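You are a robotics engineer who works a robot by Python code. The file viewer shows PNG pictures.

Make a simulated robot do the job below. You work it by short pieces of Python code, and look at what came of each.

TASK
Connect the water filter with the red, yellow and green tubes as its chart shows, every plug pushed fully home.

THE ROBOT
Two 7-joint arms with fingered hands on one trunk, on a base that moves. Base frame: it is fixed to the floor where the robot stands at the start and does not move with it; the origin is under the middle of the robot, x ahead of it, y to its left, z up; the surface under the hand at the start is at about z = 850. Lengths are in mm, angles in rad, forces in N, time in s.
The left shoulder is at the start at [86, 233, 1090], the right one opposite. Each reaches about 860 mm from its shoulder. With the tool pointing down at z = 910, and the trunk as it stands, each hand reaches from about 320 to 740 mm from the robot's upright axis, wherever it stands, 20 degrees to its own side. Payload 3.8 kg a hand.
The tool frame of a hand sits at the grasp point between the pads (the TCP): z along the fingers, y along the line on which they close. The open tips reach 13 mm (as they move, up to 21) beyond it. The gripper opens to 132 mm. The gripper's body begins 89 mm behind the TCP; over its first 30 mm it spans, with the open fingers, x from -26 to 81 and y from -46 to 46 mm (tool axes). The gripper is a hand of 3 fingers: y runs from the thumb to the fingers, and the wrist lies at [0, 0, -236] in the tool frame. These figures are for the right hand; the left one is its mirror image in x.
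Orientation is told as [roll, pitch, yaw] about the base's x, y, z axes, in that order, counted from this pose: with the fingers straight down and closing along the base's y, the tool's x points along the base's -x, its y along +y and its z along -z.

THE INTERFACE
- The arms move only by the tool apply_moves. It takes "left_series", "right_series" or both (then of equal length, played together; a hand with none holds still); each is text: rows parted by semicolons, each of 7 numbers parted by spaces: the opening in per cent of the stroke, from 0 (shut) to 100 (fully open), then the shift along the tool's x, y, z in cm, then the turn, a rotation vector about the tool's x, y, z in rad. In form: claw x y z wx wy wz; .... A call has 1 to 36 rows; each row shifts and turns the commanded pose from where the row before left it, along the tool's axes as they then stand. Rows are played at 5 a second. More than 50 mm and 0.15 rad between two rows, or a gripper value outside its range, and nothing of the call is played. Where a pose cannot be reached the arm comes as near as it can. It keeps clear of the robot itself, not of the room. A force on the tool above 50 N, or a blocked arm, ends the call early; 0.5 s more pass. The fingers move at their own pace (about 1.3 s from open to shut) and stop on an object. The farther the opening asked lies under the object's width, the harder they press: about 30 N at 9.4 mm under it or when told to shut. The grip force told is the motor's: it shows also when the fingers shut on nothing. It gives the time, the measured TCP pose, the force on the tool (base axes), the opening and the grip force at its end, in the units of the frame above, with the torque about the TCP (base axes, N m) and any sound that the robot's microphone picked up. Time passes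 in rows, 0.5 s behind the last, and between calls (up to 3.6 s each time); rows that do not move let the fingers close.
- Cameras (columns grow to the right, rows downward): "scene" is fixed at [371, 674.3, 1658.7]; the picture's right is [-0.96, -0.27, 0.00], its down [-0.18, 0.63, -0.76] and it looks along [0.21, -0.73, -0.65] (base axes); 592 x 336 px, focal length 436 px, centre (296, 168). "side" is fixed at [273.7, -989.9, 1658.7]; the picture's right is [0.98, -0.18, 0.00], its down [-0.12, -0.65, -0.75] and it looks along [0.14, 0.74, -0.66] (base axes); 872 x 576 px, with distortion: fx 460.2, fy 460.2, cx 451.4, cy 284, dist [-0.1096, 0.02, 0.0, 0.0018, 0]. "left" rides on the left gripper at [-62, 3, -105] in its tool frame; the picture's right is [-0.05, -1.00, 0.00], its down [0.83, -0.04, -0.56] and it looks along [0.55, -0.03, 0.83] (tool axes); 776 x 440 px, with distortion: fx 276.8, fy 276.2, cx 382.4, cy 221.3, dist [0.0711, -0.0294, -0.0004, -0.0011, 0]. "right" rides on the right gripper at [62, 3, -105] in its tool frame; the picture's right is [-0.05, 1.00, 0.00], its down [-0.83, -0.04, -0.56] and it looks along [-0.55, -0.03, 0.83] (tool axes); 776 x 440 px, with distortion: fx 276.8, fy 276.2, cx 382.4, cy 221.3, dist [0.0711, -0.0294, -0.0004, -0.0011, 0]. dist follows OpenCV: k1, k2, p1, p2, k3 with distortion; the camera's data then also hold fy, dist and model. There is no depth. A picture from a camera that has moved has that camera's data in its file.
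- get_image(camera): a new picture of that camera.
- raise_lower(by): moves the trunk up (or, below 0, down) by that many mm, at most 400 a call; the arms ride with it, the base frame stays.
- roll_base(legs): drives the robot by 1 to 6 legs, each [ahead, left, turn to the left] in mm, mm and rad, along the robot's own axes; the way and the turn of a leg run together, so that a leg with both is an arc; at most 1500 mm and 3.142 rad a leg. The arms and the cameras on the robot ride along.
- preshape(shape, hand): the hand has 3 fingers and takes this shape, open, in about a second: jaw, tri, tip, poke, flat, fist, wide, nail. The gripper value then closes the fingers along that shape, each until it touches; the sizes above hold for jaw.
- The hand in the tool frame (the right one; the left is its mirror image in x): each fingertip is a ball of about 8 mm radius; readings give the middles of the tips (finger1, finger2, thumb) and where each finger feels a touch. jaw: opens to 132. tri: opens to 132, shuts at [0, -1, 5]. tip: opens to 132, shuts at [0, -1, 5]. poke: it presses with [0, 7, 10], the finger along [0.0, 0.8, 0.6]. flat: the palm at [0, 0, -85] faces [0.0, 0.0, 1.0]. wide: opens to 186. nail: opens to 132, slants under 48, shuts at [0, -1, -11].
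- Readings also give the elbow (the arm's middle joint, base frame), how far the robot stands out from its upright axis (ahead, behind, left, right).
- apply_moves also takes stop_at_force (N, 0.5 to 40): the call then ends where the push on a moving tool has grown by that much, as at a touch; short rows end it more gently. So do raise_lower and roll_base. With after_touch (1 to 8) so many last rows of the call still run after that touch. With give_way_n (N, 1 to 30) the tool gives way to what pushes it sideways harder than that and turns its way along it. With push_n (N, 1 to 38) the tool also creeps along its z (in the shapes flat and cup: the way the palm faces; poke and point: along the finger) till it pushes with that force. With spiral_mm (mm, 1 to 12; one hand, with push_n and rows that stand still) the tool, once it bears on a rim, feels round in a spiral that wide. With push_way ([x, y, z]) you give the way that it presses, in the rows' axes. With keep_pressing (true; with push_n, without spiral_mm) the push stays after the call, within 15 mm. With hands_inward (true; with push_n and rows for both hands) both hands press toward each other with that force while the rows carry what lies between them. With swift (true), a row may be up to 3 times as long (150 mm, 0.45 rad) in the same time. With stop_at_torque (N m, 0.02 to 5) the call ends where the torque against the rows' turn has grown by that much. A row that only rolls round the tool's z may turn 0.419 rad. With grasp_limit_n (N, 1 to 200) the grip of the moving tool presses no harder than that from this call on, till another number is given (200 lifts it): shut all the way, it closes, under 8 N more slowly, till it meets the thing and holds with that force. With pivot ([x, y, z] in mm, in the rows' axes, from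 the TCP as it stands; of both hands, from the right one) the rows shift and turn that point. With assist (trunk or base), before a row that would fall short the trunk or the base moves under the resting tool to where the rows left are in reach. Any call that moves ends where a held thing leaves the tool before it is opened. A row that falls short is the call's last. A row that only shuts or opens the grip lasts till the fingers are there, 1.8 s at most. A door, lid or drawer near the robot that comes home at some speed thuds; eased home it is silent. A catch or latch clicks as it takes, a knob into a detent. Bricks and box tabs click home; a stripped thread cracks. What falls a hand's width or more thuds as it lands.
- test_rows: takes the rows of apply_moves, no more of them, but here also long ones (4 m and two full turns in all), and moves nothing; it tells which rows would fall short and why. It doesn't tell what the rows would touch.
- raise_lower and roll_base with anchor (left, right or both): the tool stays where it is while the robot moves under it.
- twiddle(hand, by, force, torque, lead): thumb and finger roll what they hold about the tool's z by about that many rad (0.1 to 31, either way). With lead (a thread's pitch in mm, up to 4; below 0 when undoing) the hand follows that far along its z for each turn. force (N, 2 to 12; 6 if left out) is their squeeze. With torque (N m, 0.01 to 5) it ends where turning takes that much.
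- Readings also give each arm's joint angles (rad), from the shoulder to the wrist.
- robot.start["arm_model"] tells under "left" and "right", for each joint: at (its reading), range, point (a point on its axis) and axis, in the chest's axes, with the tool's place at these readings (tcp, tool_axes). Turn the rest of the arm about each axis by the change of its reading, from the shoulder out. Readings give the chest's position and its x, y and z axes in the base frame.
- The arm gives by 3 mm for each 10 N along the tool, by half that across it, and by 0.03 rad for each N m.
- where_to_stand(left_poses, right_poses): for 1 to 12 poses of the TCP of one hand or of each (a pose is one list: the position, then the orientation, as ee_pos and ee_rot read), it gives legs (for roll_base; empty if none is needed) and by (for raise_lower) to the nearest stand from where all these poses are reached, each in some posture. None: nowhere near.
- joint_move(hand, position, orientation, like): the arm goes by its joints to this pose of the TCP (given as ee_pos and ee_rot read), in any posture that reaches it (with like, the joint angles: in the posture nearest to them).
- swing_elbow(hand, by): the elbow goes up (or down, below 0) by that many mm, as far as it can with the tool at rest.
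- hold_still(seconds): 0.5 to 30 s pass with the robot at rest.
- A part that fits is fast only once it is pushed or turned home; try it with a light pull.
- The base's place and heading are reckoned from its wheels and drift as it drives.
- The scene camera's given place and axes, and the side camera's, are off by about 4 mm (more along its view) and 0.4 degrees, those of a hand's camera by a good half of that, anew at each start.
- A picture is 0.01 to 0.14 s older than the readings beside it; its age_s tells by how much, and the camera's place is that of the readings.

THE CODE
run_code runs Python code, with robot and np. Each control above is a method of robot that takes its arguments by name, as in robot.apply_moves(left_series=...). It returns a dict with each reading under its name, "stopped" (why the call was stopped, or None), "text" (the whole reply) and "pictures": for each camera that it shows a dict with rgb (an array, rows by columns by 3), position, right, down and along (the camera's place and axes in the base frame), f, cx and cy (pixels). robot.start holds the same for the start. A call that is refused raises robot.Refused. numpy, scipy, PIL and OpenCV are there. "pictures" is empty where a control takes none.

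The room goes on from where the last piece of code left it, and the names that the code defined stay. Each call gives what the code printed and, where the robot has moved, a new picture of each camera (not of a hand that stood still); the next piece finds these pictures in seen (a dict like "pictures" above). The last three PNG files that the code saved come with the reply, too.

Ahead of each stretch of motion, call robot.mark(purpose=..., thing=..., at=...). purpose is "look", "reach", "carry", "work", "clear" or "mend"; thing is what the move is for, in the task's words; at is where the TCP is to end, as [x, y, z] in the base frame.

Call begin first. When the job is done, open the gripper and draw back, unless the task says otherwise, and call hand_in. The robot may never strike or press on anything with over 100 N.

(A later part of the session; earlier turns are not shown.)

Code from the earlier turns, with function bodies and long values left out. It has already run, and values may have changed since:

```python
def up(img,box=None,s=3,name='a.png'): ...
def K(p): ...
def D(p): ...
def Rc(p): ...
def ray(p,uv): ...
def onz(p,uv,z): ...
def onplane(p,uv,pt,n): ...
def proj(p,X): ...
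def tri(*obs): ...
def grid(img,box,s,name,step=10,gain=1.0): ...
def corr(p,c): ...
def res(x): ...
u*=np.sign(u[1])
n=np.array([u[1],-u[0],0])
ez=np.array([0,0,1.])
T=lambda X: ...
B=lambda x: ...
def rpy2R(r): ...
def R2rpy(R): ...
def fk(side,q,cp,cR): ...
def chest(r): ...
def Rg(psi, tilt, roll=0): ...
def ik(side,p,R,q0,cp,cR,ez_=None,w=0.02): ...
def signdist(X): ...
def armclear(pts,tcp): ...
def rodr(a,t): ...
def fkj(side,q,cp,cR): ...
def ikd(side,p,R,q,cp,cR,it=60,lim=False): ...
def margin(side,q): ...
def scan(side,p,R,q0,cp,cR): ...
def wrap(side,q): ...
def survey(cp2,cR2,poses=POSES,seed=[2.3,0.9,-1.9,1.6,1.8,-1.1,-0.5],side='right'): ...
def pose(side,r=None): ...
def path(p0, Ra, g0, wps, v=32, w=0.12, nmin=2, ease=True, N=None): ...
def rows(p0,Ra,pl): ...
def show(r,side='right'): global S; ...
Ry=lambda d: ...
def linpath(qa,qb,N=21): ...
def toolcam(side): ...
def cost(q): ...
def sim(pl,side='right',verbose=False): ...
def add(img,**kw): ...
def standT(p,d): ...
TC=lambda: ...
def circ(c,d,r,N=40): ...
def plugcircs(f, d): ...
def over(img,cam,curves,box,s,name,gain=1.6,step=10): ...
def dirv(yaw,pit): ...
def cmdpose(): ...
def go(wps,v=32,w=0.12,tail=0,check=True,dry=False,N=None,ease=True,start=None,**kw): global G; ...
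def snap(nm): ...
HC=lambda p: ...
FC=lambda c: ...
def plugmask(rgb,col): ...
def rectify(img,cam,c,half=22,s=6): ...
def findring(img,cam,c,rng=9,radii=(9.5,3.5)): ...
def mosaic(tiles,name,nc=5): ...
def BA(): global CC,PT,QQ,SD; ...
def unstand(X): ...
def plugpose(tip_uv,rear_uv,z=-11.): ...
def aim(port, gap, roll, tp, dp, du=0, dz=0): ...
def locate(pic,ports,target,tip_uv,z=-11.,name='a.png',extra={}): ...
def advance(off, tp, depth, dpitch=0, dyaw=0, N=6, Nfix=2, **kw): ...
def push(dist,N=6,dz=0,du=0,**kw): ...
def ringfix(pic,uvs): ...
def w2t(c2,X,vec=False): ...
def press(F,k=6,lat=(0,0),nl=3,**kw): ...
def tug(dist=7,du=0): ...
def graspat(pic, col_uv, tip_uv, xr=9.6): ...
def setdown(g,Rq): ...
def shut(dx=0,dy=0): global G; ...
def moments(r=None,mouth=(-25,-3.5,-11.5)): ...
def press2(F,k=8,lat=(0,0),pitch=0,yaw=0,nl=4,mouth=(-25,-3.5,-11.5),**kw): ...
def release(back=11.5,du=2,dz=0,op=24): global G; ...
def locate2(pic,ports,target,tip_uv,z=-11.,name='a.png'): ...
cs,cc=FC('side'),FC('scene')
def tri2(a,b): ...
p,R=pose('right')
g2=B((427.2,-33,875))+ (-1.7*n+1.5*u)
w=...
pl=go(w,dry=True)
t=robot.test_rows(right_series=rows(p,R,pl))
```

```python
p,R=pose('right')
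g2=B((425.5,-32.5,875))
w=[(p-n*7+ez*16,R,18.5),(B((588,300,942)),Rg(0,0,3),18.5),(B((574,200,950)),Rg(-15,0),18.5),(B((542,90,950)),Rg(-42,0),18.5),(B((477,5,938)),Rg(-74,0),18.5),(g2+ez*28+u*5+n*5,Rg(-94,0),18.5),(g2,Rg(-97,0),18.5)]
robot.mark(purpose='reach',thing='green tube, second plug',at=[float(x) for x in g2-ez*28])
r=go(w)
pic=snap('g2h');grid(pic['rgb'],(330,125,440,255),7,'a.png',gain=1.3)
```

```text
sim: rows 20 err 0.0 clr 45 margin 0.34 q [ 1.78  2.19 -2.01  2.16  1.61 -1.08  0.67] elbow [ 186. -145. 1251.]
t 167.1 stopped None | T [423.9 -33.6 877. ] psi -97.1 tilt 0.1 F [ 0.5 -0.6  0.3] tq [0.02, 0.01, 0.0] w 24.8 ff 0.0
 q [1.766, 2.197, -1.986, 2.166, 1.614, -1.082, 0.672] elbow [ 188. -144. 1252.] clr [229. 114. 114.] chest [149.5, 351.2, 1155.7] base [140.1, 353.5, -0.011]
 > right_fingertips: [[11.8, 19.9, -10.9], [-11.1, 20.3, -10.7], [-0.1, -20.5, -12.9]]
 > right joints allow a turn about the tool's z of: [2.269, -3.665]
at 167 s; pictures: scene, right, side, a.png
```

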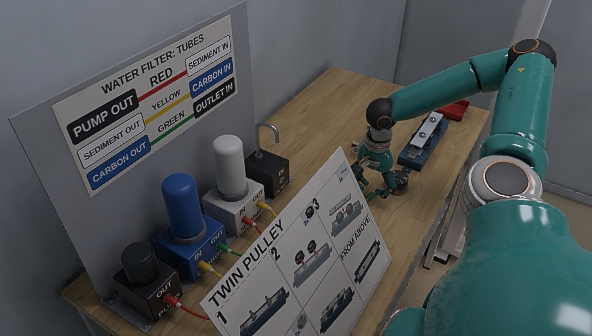

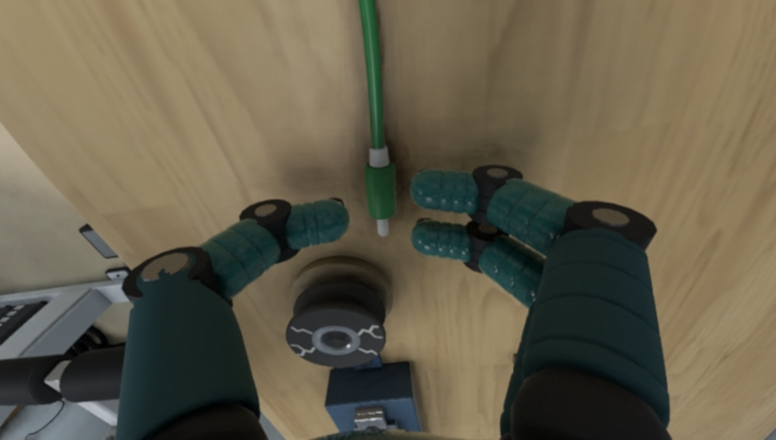

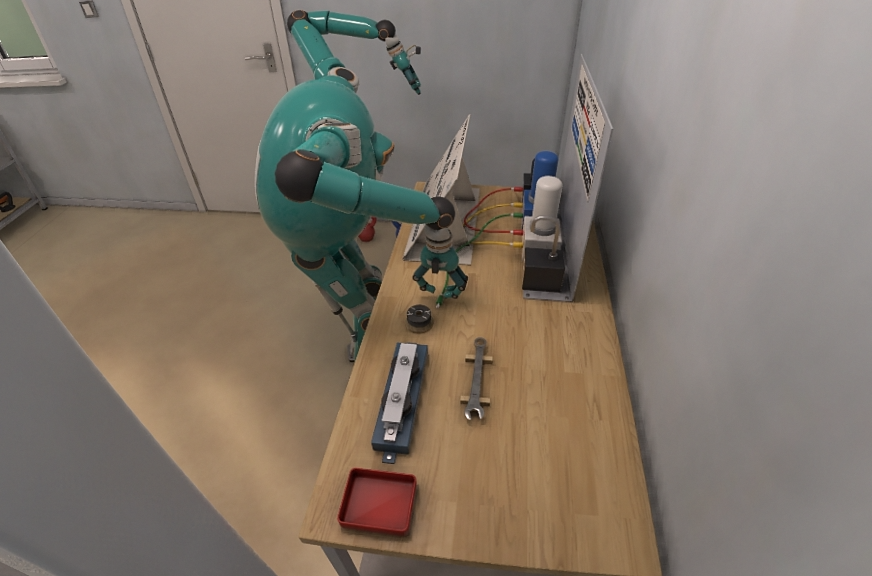

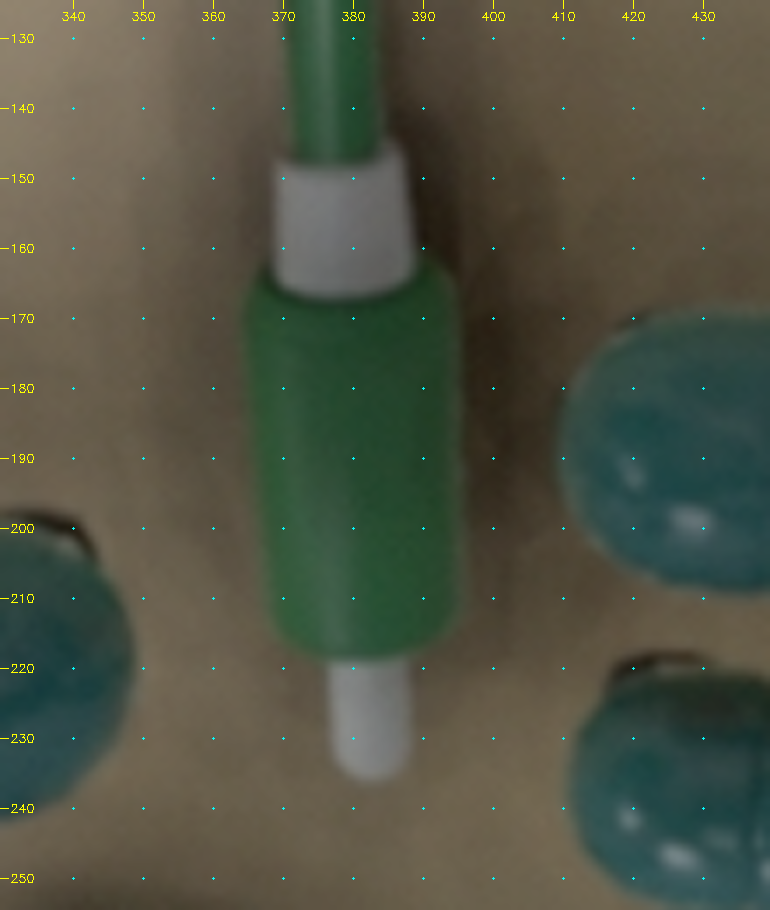

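```python
g,Rq=graspat(pic,(378.9,167.2),(382.7,231.2),xr=9.6)
robot.mark(purpose='reach',thing='green tube, second plug',at=[float(x) for x in g])
setdown(g,Rq)
pic=snap('g2d');grid(pic['rgb'],(330,160,430,290),7,'a.png',gain=1.3)
```

```text
psi -97.6 L 40.2 g [424.74 -32.83 847.  ]
sim: rows 5 err 0.0 clr 113 margin 0.35 q [ 1.73  2.14 -2.06  2.15  1.57 -0.98  0.71] elbow [ 201. -143. 1251.]
t 168.7 stopped None | T [425.3 -31.5 847.6] psi -97.7 tilt 0.0 F [-0.4 -0.3 -0.2] tq [0.0, -0.01, -0.01] w 24.8 ff 0.2
 q [1.719, 2.135, -2.044, 2.145, 1.573, -0.974, 0.712] elbow [ 204. -144. 1253.] clr [228. 112. 112.] chest [149.6, 351.1, 1155.7] base [140.1, 353.5, -0.011]
 > right_fingertips: [[11.8, 19.9, -10.9], [-11.1, 20.3, -10.7], [-0.1, -20.5, -12.9]]
 > right joints allow a turn about the tool's z of: [2.269, -3.665]
t 169.5 stopped None | T [425.9 -32.4 847. ] psi -97.7 tilt 0.0 F [-0.6 -0.7  2. ] tq [0.01, 0.01, 0.0] w 25.3 ff 0.0
 q [1.717, 2.131, -2.047, 2.143, 1.573, -0.969, 0.714] elbow [ 204. -144. 1253.] clr [228. 112. 112.] chest [149.4, 351.3, 1155.8] base [140.1, 353.5, -0.011]
 > right_fingertips: [[11.8, 19.9, -10.9], [-11.1, 20.3, -10.7], [-0.1, -20.5, -12.9]]
 > right_touch: [[10.3, 17.1, -2.3], -, [0.5, -20.8, -3.1]]
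 > right joints allow a turn about the tool's z of: [2.269, -3.665]
at 170 s; pictures: scene, right, side, a.png
```

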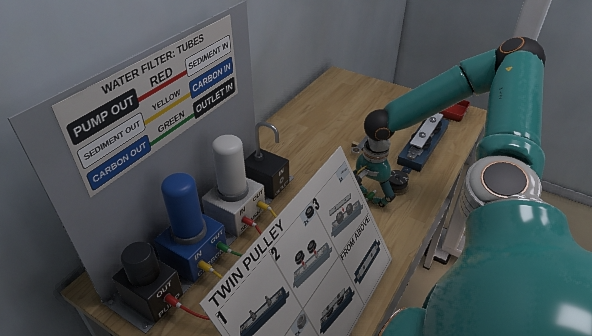

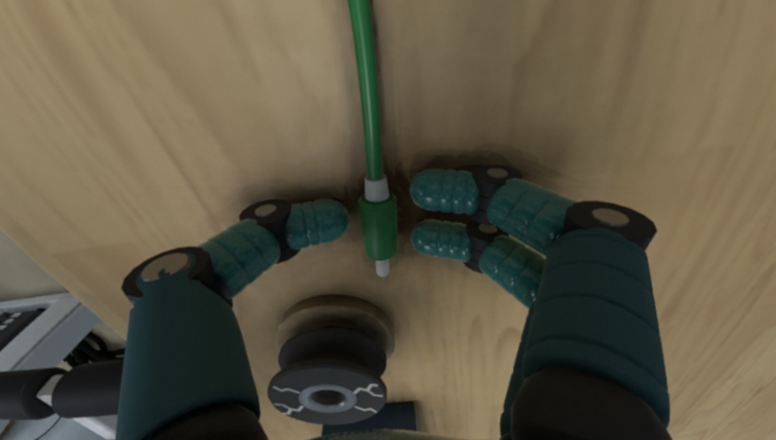

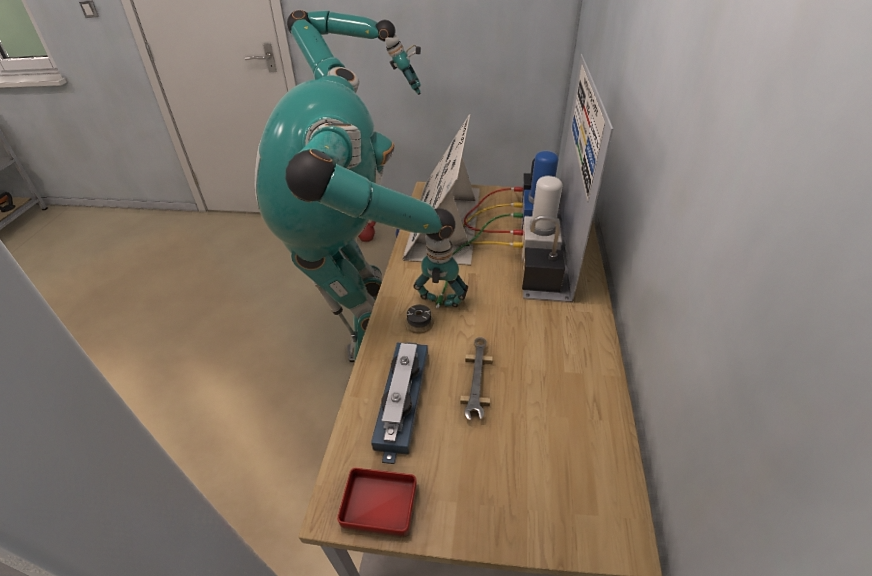

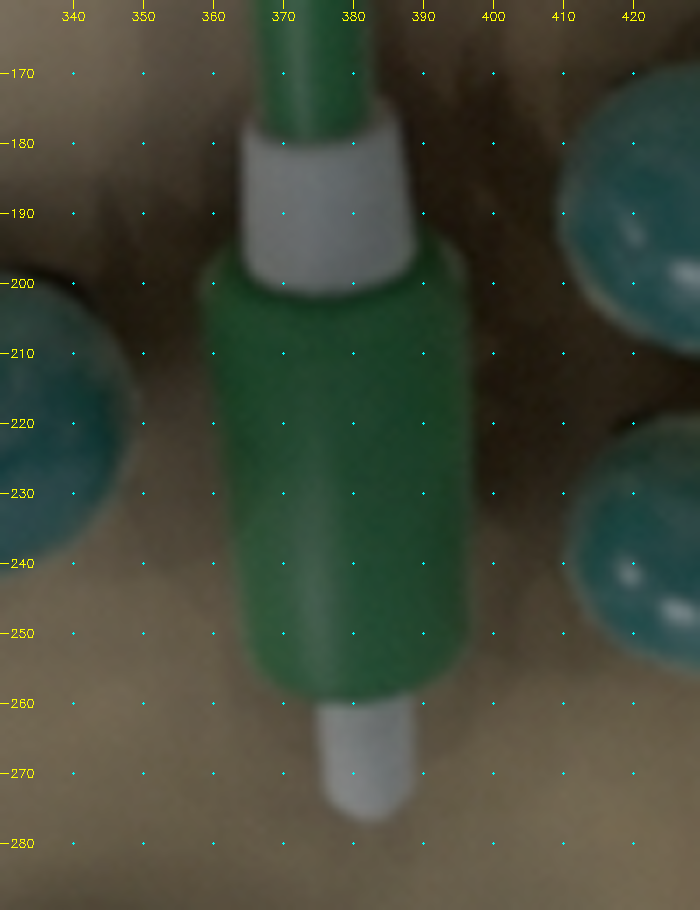

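```python
r=shut(0,0)
pic=snap('g2s');grid(pic['rgb'],(330,160,430,290),7,'a.png',gain=1.3)
tp,dp=plugpose((377,271.5),(375.8,198))
pa,Ra=aim('outlet_in',18,18,tp,dp,du=1.5,dz=1);print(T(pa))
p,R=pose('right')
w=[(p+ez*14,R,0),(B((450,-35,893)),Rg(-80,0,2),0),(B((505,-15,903)),Rg(-48,0,7),0),(B((555,35,898)),Rg(-16,0,14),0),(pa-n*7-u*5+ez*3,rodr(ez,np.radians(-2))@Ra,0),(pa,Ra,0)]
pl=go(w,v=24,w=0.11,dry=True)
pl=[(p,R,0)]+pl
t=robot.test_rows(right_series=rows(p,R,pl));print(t['text'][:300])
for a,b,c in pl:
    cam=a+b@np.array([70,3,-105.]);print(T(cam).round(),round(signdist(cam)),T(a+b@np.array([0,-62,-52.])).round(),T(a+b@np.array([0,62,-52.])).round())
```

```text
t 170.6 stopped None | T [426.1 -32.4 846.5] psi -97.7 tilt 0.0 F [0.1 0.2 1.3] tq [-0.02, -0.02, -0.01] w 11.8 ff 4.8
 q [1.717, 2.131, -2.047, 2.143, 1.571, -0.967, 0.716] elbow [ 204. -142. 1254.] clr [228. 112. 112.] chest [149.6, 351.2, 1155.7] base [140.2, 353.5, -0.011]
 > right_fingertips: [[11.9, 10.9, -11.1], [-11.8, 11.5, -11.2], [-0.2, -17.3, -12.2]]
 > right_touch: [[9.3, 7.3, -9.5], [-11.2, 9.0, -7.2], [0.1, -9.7, -8.8]]
 > right joints allow a turn about the tool's z of: [2.269, -3.665]
tip [-30.63  -3.2  -11.  ] rear [  8.84  -1.13 -11.  ] len 39.5 yaw -3.0
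[583.9   68.7  885.08]
[426. -32. 855.] 0 [ 1.73  2.15 -2.03  2.15  1.59 -1.    0.7 ] [ 199. -143. 1252.] 112
[427. -33. 869.] 0 [ 1.74  2.18 -2.    2.16  1.6  -1.04  0.64] [ 191. -144. 1253.] 113
[436. -35. 882.] 0 [ 1.76  2.19 -1.96  2.14  1.63 -1.08  0.51] [ 188. -144. 1253.] 116
[446. -36. 891.] 0 [ 1.78  2.18 -1.94  2.12  1.65 -1.1   0.39] [ 190. -144. 1252.] 117
[456. -33. 895.] 0 [ 1.79  2.17 -1.94  2.1   1.66 -1.1   0.27] [ 194. -144. 1252.] 116
[465. -30. 898.] 0 [ 1.8   2.16 -1.94  2.08  1.68 -1.09  0.16] [ 199. -143. 1252.] 116
[476. -26. 900.] 0 [ 1.81  2.13 -1.94  2.06  1.69 -1.08  0.05] [ 206. -142. 1251.] 116
[487. -22. 902.] 0 [ 1.82  2.11 -1.94  2.03  1.72 -1.07 -0.07] [ 213. -140. 1251.] 116
[498. -18. 903.] 0 [ 1.83  2.08 -1.94  2.    1.74 -1.06 -0.19] [ 222. -139. 1251.] 117
[509. -13. 903.] 0 [ 1.84  2.06 -1.95  1.96  1.77 -1.04 -0.31] [ 230. -137. 1251.] 119
[519.  -6. 903.] 0 [ 1.84  2.03 -1.96  1.93  1.82 -1.02 -0.44] [ 240. -134. 1251.] 121
[529.   4. 902.] 0 [ 1.85  1.99 -1.97  1.89  1.86 -1.   -0.57] [ 250. -130. 1251.] 122
[538.  14. 901.] 0 [ 1.85  1.95 -1.97  1.86  1.91 -0.99 -0.69] [ 262. -126. 1251.] 122
[547.  26. 899.] 0 [ 1.85  1.91 -1.98  1.83  1.96 -0.97 -0.81] [ 274. -122. 1251.] 123
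[556.  36. 898.] 0 [ 1.85  1.87 -1.98  1.79  2.01 -0.97 -0.94] [ 286. -116. 1250.] 124
[563.  46. 895.] 0 [ 1.84  1.83 -1.98  1.75  2.07 -0.96 -1.08] [ 297. -111. 1249.] 125
[570.  56. 892.] 0 [ 1.82  1.79 -1.98  1.7   2.14 -0.96 -1.22] [ 310. -104. 1247.] 124
[577.  64. 888.] 0 [ 1.8   1.75 -1.98  1.66  2.19 -0.96 -1.33] [ 322.  -97. 1245.] 124
[584.  69. 885.] 0 [ 1.8   1.71 -1.97  1.62  2.2  -0.97 -1.37] [ 331.  -92. 1243.] 122
sim: rows 19 err 0.0 clr 112 margin 0.36 q [ 1.8   1.71 -1.97  1.62  2.2  -0.97 -1.37] elbow [ 331.  -92. 1243.]
every row is in reach
right fingertips at the last pose, as now bent (base frame): [[567.0, -94.0, 898.0], [591.0, -99.0, 899.0], [573.0, -123.0, 890.0]]
[439.  37. 951.] 110 [365. -24. 899.] [488. -41. 898.]
[439.  37. 960.] 107 [365. -24. 908.] [488. -41. 907.]
[435.  37. 974.] 101 [365. -28. 920.] [489. -38. 921.]
[435.  35. 987.] 98 [373. -37. 933.] [497. -33. 935.]
[437.  34. 996.] 98 [383. -44. 941.] [506. -28. 945.]
[ 437.   34. 1000.] 97 [393. -49. 944.] [513. -19. 950.]
[ 439.   34. 1003.] 97 [404. -52. 946.] [521. -10. 954.]
[ 441.   34. 1006.] 97 [417. -55. 947.] [528.  -1. 957.]
[ 444.   33. 1007.] 99 [431. -58. 948.] [535.   8. 960.]
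[ 448.   32. 1008.] 102 [446. -60. 948.] [542.  17. 961.]
[ 453.   29. 1008.] 106 [460. -61. 946.] [548.  25. 963.]
[ 458.   28. 1007.] 110 [475. -59. 944.] [554.  35. 963.]
[ 463.   29. 1006.] 112 [490. -55. 942.] [558.  47. 964.]
[ 469.   31. 1005.] 114 [506. -49. 939.] [562.  59. 964.]
[ 475.   32. 1003.] 118 [521. -41. 936.] [565.  71. 964.]
[ 482.   33. 1000.] 123 [536. -34. 933.] [568.  82. 963.]
[489.  32. 997.] 128 [550. -27. 929.] [570.  91. 962.]
[497.  32. 992.] 135 [565. -18. 923.] [572. 100. 959.]
[506.  33. 988.] 143 [578. -11. 918.] [575. 107. 956.]
[514.  36. 985.] 148 [587.  -6. 915.] [581. 112. 954.]
at 171 s; pictures: scene, right, side, a.png
```

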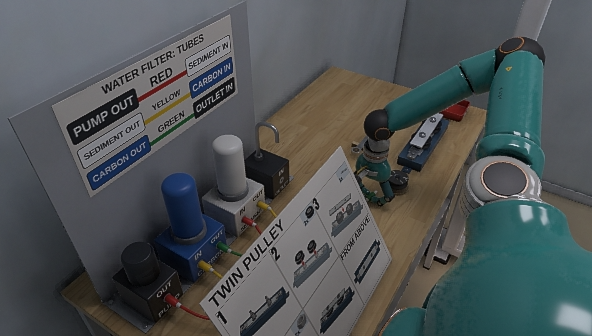

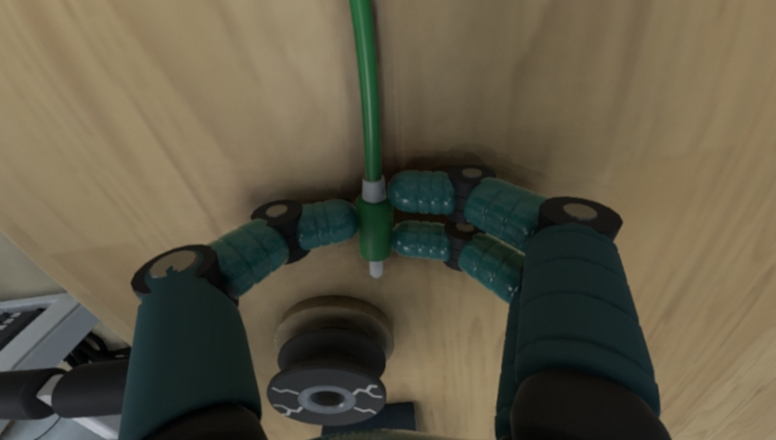

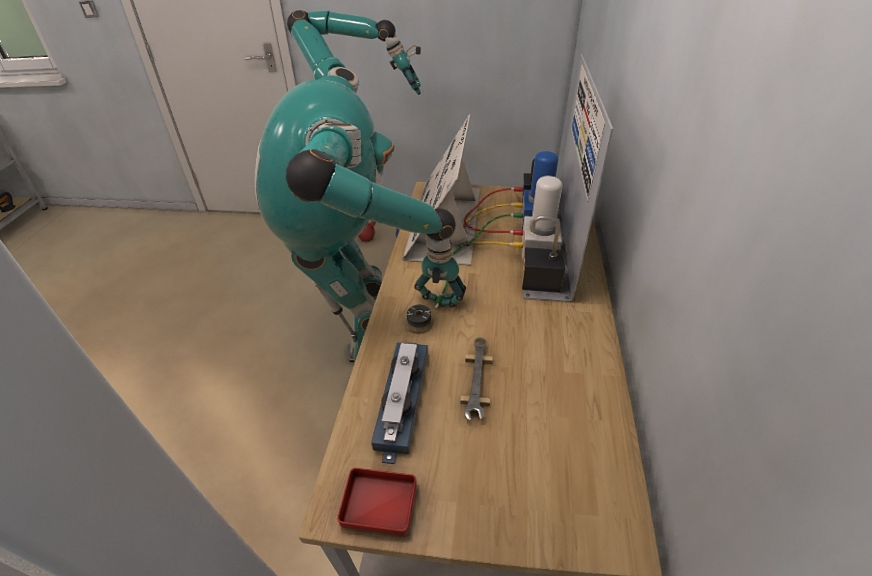

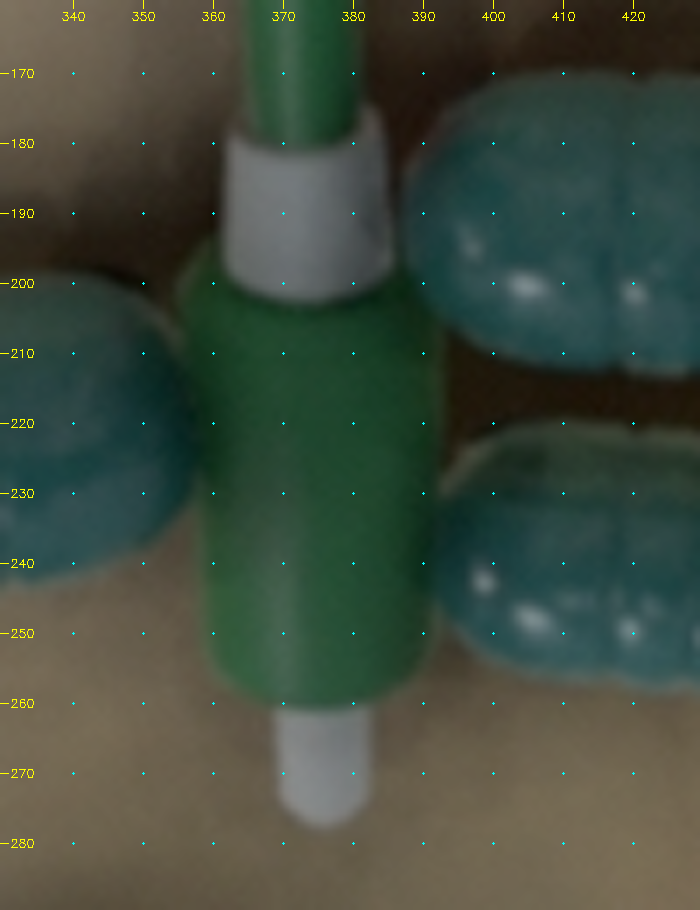

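```python
robot.mark(purpose='carry',thing='green tube plug to outlet IN',at=[float(x) for x in pa])
r=robot.apply_moves(right_series=rows(p,R,pl),grasp_limit_n=12);show(r)
pic=snap('g2a');grid(pic['rgb'],(330,160,430,330),6,'a.png',gain=1.7)
```

```text
t 175.1 stopped None | T [582.3  69.8 883.9] psi 3.3 tilt 0.7 F [ 0.  -0.1 -0.6] tq [-0.02, 0.01, -0.02] w 7.6 ff 11.8
 q [1.717, 1.7, -1.901, 1.616, 2.197, -0.976, -1.367] elbow [ 330.  -91. 1240.] clr [183. 122. 145.] chest [147.9, 350.1, 1157.1] base [140.1, 353.6, -0.011]
 > right_fingertips: [[11.6, 10.0, -10.7], [-12.3, 11.1, -11.3], [0.1, -14.8, -12.1]]
 > right_touch: [[7.8, 5.0, -10.4], [-10.9, 5.6, -12.8], [-1.1, -8.9, -10.9]]
 > right joints allow a turn about the tool's z of: [4.538, -1.571]
at 175 s; pictures: scene, right, side, a.png
```

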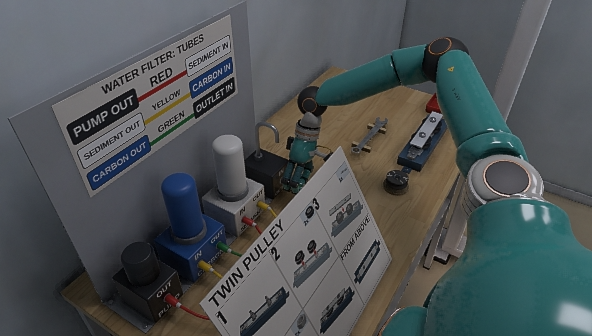

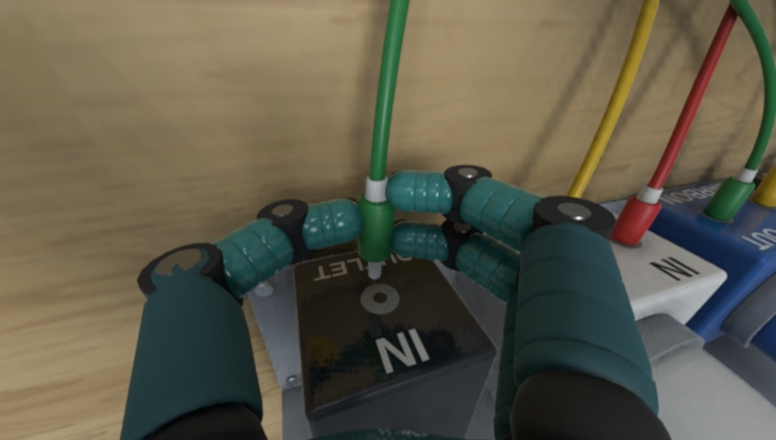

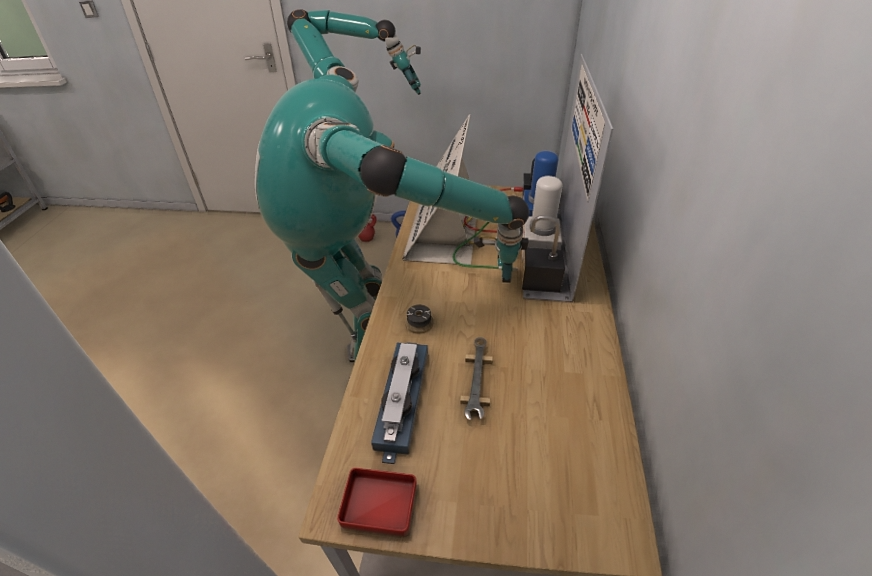

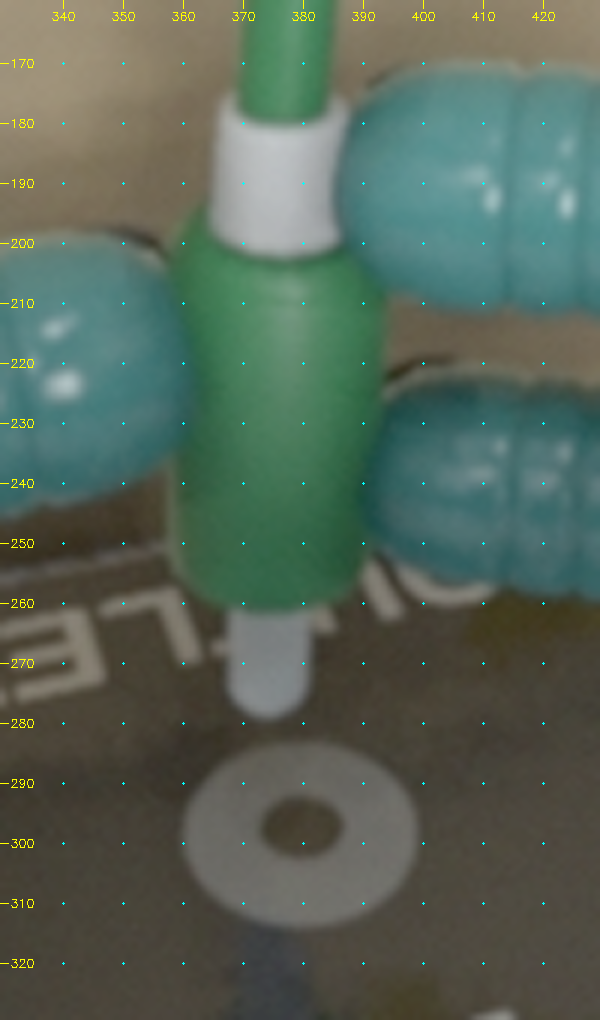

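```python
tp,dp=plugpose((374.2,272.8),(376.0,198))
off,tp=locate2(pic,['outlet_in','sed_in*','car_out*'],'outlet_in',(374.2,272.8),z=-11.7)
print('plug dir',T(pose('right')[1]@dp)*57.3)
```

```text
tip [-31.4   -4.57 -11.  ] rear [  8.84  -1.05 -11.  ] len 40.4 yaw -5.0
outlet_in [379.71 297.46] [ 0.    4.88 -1.21] 2.68 4.0
sed_in* [622.37 238.5 ] [-0.    6.43 -0.17] 0.4 0.7
car_out* [715.19 215.41] [-0.    5.68  0.33] 0.23 5.3
res [ 0.   0.1 -0.4 -0.3  0.  -0.5] shift [ 1.97 -4.74 -0.38] yaw 3.6253107135615057
port minus tip (n,u,z) [17.42  2.61  0.41] normal in tool [-57.19  -3.45  -0.51]
plug dir [57.28 -1.45 -0.81]
at 175 s; pictures: a.png
```

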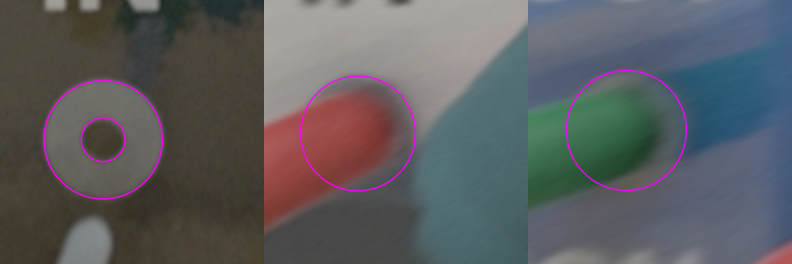

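```python
robot.mark(purpose='work',thing='green tube plug into outlet IN',at=[float(x) for x in pose('right')[0]+n*29+u*2])
r=advance(off+[0,-0.15,0.5],tp,4,dpitch=0.3,dyaw=1.6,N=5,Nfix=2,stop_at_force=3)
pic=snap('g2b');grid(pic['rgb'],(330,160,430,330),6,'a.png',gain=1.8)
grid(robot.get_image(camera='scene')['pictures']['scene']['rgb'],(240,85,340,205),8,'b.png',gain=1.3)
```

```text
sim: rows 7 err 0.0 clr 122 margin 0.62 q [ 1.71  1.64 -1.89  1.51  2.24 -1.02 -1.43] elbow [ 349.  -81. 1236.]
t 177.5 stopped stopped in row 7 (right hand): the force on the tool changed by as much as was asked; the commanded pose now lies on the row's line, as far along as the tool got | T [600.5  70.4 885.3] psi 4.8 tilt 0.9 F [-0.1  0.3 -0.4] tq [0.0, -0.03, -0.01] w 6.9 ff 11.6
 q [1.702, 1.648, -1.874, 1.525, 2.231, -1.014, -1.424] elbow [ 345.  -82. 1234.] clr [173. 125. 159.] chest [147.9, 350.1, 1157.1] base [140.2, 353.5, -0.011]
 > right_fingertips: [[11.6, 10.0, -10.7], [-12.8, 10.1, -11.0], [0.1, -14.8, -12.1]]
 > right_touch: [[8.0, 5.1, -11.3], [-11.8, 4.8, -11.8], [-1.3, -9.0, -10.8]]
 > right joints allow a turn about the tool's z of: [4.538, -1.571]
 > stopped in row 7 (right hand): the force on the tool changed by as much as was asked; the commanded pose now lies on the row's line, as far along as the tool got
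moved [18.21  0.63  1.4 ]
at 177 s; pictures: scene, right, side, a.png, b.png
```

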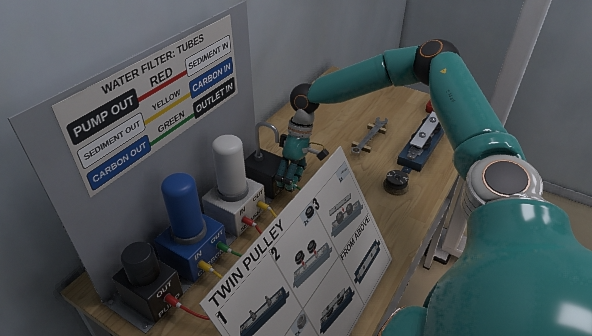

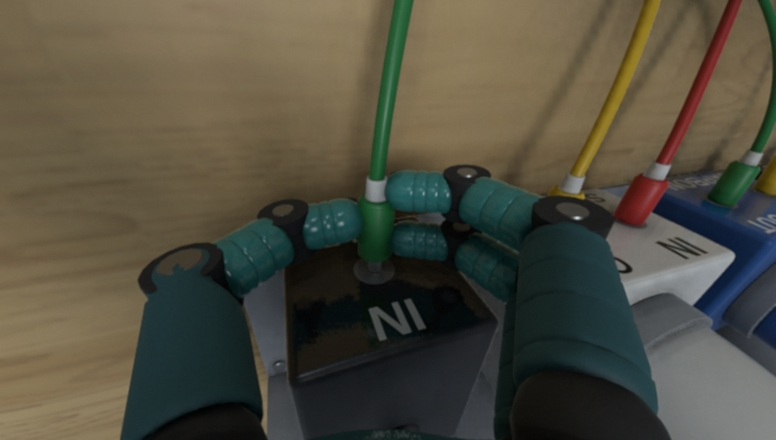

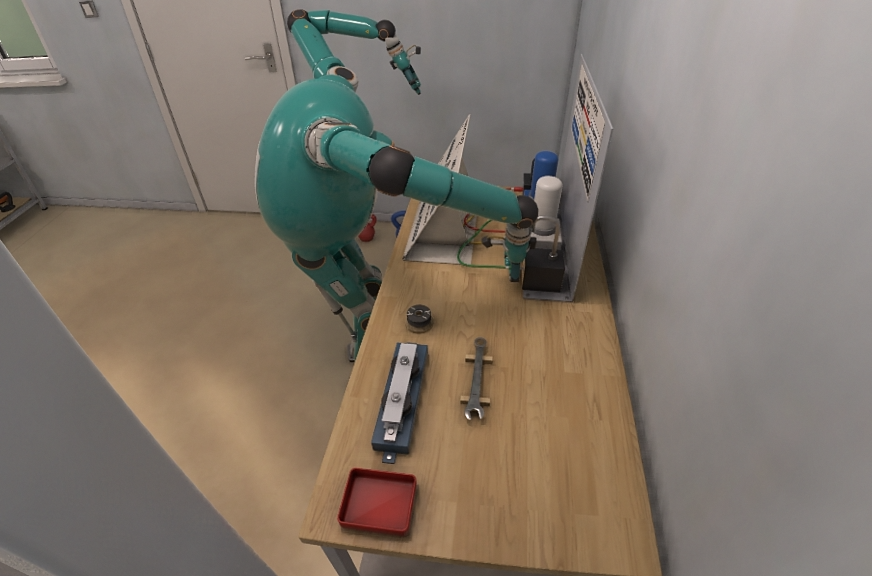

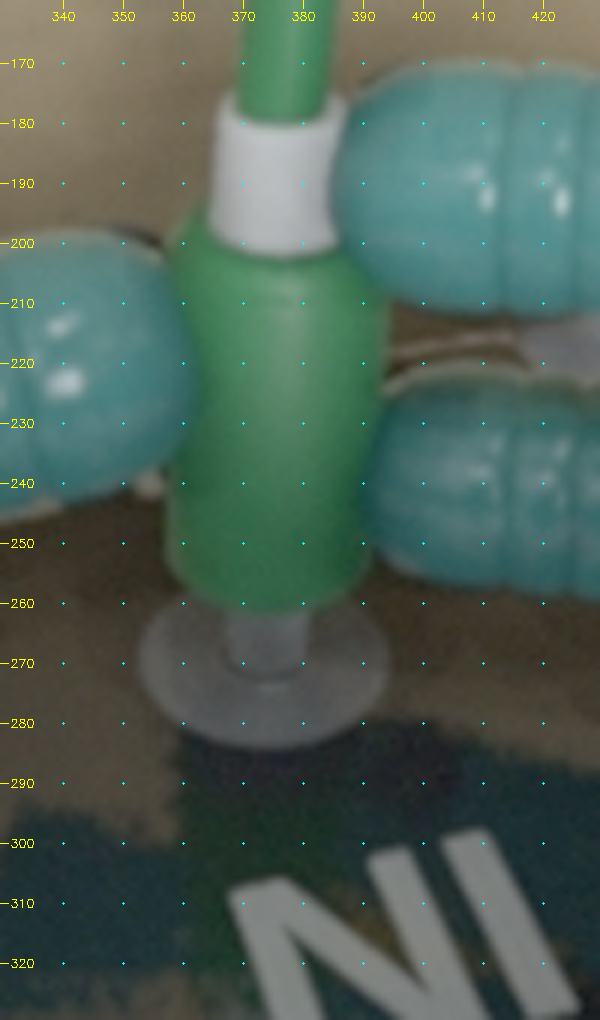

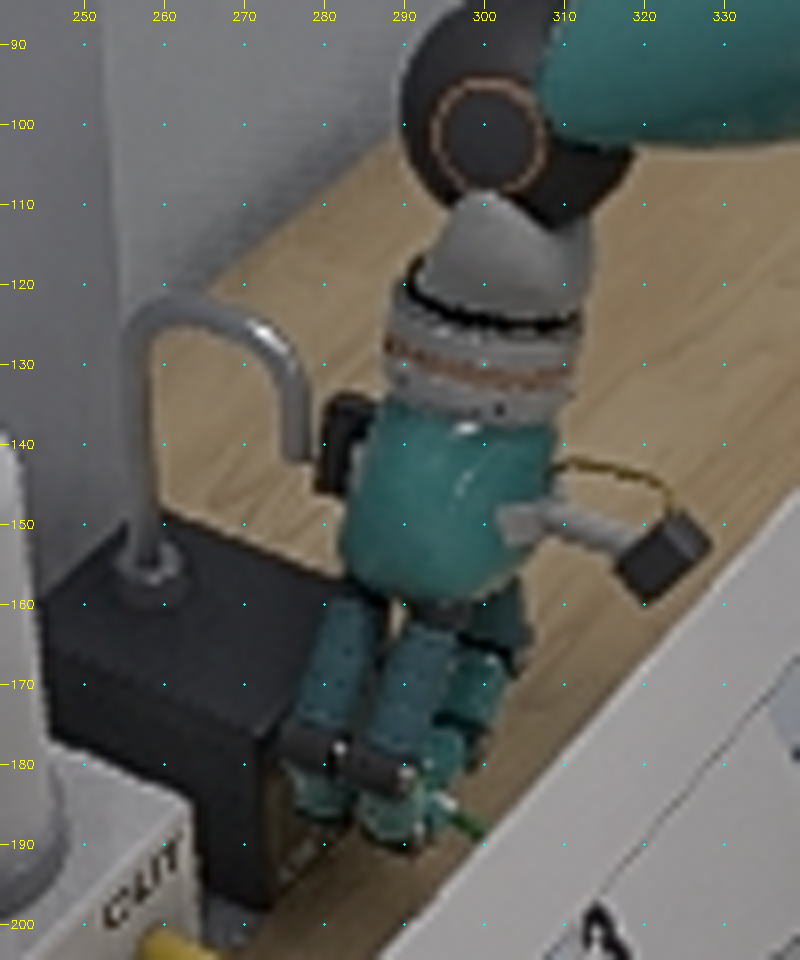

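```python
r=press(21,10,lat=(-1.5,0.5),nl=5,grasp_limit_n=18)
pic=snap('g2p');grid(pic['rgb'],(330,160,430,330),6,'a.png',gain=1.8)
```

```text
t 179.7 stopped None | T [611.7  69.3 885.8] psi 5.0 tilt 0.3 F [-21.7   3.1   3. ] tq [-0.11, -0.21, -0.05] w 6.2 ff 18.0
 q [1.682, 1.602, -1.857, 1.445, 2.257, -1.047, -1.459] elbow [ 356.  -76. 1228.] clr [165. 125. 170.] chest [146.1, 352.4, 1157.6] base [140.1, 353.6, -0.013]
 > right_fingertips: [[12.7, 10.5, -9.8], [-12.3, 10.4, -10.6], [0.1, -14.1, -12.2]]
 > right_touch: [[8.7, 5.9, -11.0], [-10.4, 5.5, -12.0], [-0.3, -7.7, -11.0]]
 > right joints allow a turn about the tool's z of: [4.712, -1.571]
 > heard: snap
moved [11.2  -1.08  0.5 ]
at 180 s; pictures: scene, right, side, a.png
```

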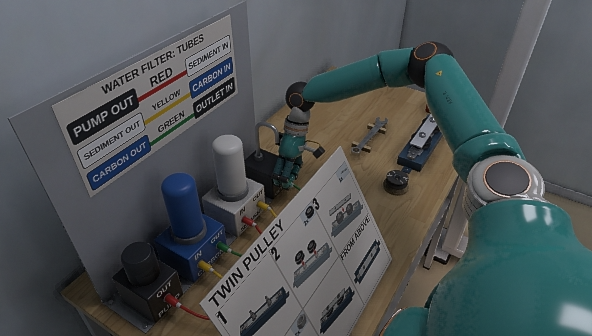

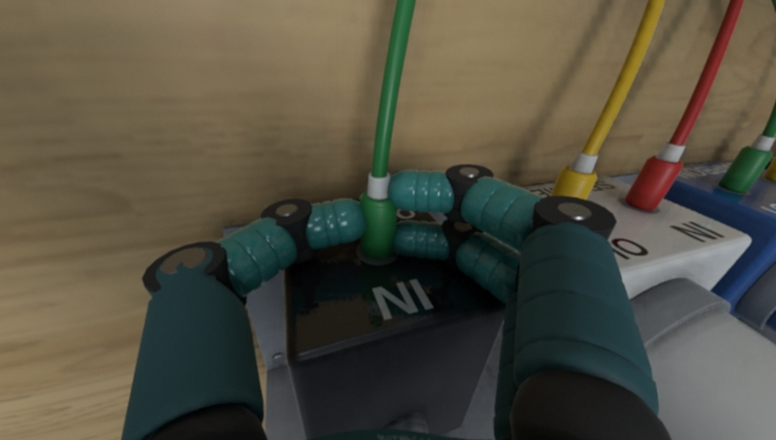

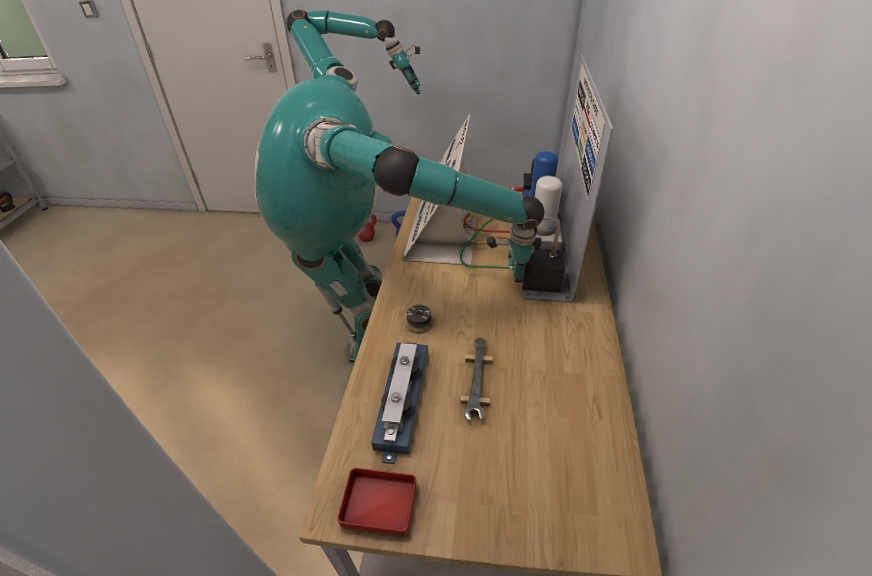

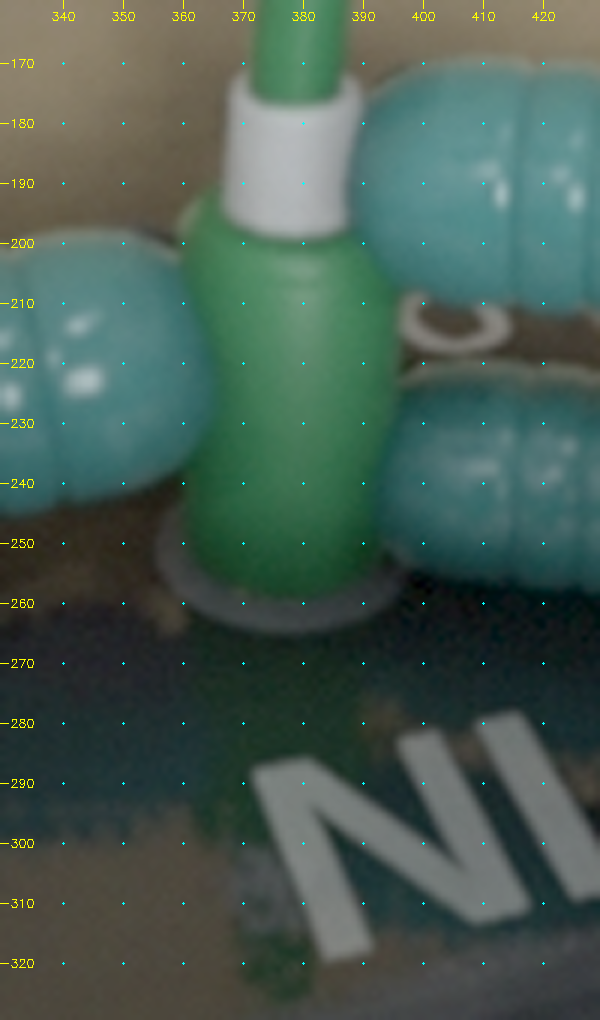

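```python
p,R=pose('right')
pe=B((520,-70,1000))
robot.mark(purpose='clear',thing='green tube plug',at=[float(x) for x in pe])
r=release(11.5,2.5,0,op=22)
pic=snap('g2r');grid(pic['rgb'],(330,160,430,330),6,'a.png',gain=1.8)
p,R=pose('right')
w=[(p-n*8-R[:,2]*18,R,22),(p-n*30-R[:,2]*62,R,30),(pe,Rg(5,0,8),60)]
pl=go(w,dry=True)
```

```text
t 181.4 stopped None | T [610.1  71.3 884.6] psi 4.7 tilt 0.6 F [-0.5 -0.6  0.3] tq [-0.02, 0.01, 0.0] w 28.0 ff 0.1
 q [1.682, 1.62, -1.85, 1.475, 2.244, -1.035, -1.44] elbow [ 349.  -79. 1234.] clr [167. 125. 167.] chest [148.2, 351.3, 1158.3] base [140.1, 353.6, -0.011]
 > right_fingertips: [[12.1, 22.3, -10.8], [-12.4, 23.1, -10.8], [0.5, -23.8, -12.0]]
 > right joints allow a turn about the tool's z of: [4.538, -1.571]
[606.  68. 894.] 0 [ 1.7   1.65 -1.85  1.5   2.24 -1.05 -1.43] [ 346.  -82. 1237.] 129
[597.  62. 914.] 0 [ 1.73  1.7  -1.84  1.54  2.22 -1.09 -1.41] [ 332.  -91. 1244.] 136
[584.  54. 940.] 0 [ 1.78  1.77 -1.82  1.59  2.19 -1.16 -1.39] [ 313. -101. 1252.] 145
[570.  41. 957.] 0 [ 1.82  1.83 -1.81  1.64  2.15 -1.21 -1.36] [ 296. -110. 1256.] 137
[557.  22. 973.] 0 [ 1.85  1.89 -1.79  1.67  2.1  -1.28 -1.34] [ 278. -118. 1259.] 136
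[545.  -2. 986.] 0 [ 1.87  1.95 -1.78  1.68  2.06 -1.34 -1.36] [ 261. -125. 1260.] 141
[533. -32. 995.] 0 [ 1.88  2.01 -1.76  1.67  2.02 -1.4  -1.4 ] [ 244. -131. 1259.] 156
[524. -57. 999.] 0 [ 1.88  2.05 -1.76  1.66  1.99 -1.43 -1.44] [ 232. -135. 1259.] 172
[ 520.  -70. 1000.] 0 [ 1.87  2.07 -1.76  1.65  1.98 -1.45 -1.47] [ 227. -136. 1258.] 181
sim: rows 9 err 0.0 clr 129 margin 0.5 q [ 1.87  2.07 -1.76  1.65  1.98 -1.45 -1.47] elbow [ 227. -136. 1258.]
at 181 s; pictures: scene, right, side, a.png
```

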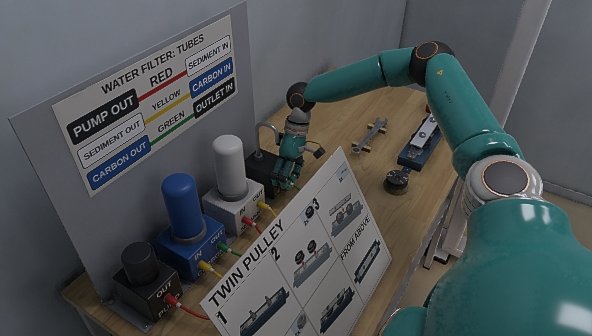

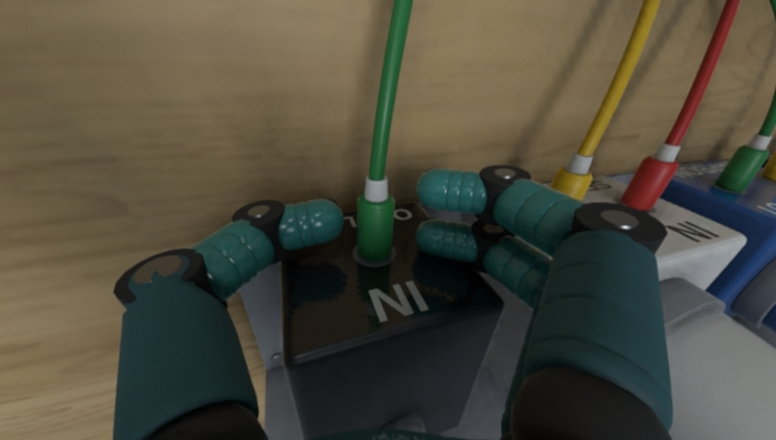

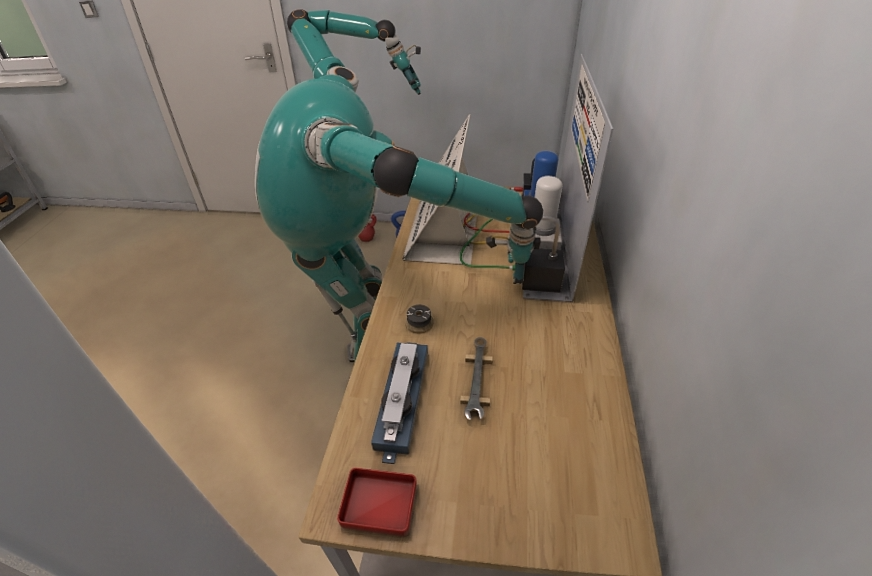

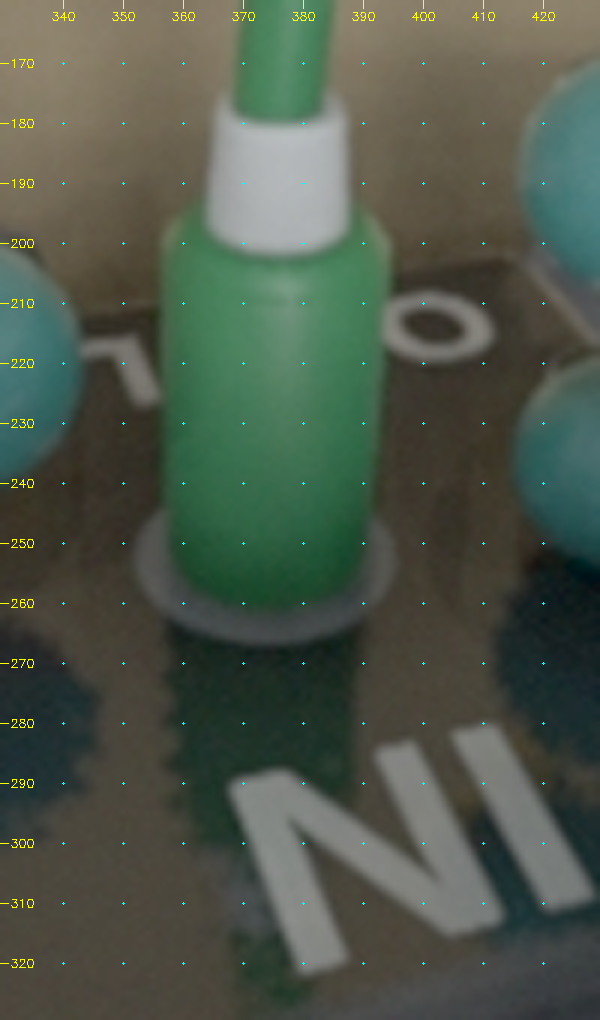

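```python
pe=B((490,-70,1000))
robot.mark(purpose='clear',thing='green tube plug',at=[float(x) for x in pe])
w=[(p-n*8-R[:,2]*18,R,22),(p-n*32-R[:,2]*62,R,30),(pe,Rg(5,0,8),70)]
r=go(w)
ps=robot.get_image(camera='side')['pictures']['side'];pc=robot.get_image(camera='scene')['pictures']['scene']
grid(ps['rgb'],(450,170,570,305),8,'a.png',gain=1.2)
grid(pc['rgb'],(110,130,320,330),5,'b.png',gain=1.4)
grid(pc['rgb'],(45,5,255,205),5,'c.png',gain=1.2)
```

```text
sim: rows 10 err 0.0 clr 129 margin 0.41 q [ 1.87  2.16 -1.74  1.76  1.96 -1.45 -1.44] elbow [ 197. -143. 1257.]
t 183.9 stopped None | T [ 490.5  -72.1 1001.2] psi 5.0 tilt 0.1 F [-0.1  0.3 -0.5] tq [-0.03, 0.01, -0.01] w 90.4 ff 0.0
 q [1.888, 2.154, -1.758, 1.758, 1.955, -1.456, -1.438] elbow [ 199. -144. 1253.] clr [235. 215. 171.] chest [146.6, 351.8, 1159.5] base [140.1, 353.6, -0.011]
 > right_fingertips: [[12.2, 53.8, 6.3], [-12.4, 54.0, 5.5], [-0.5, -54.8, 4.2]]
 > right joints allow a turn about the tool's z of: [4.363, -1.571]
at 184 s; pictures: scene, right, side, a.png, b.png, c.png
```

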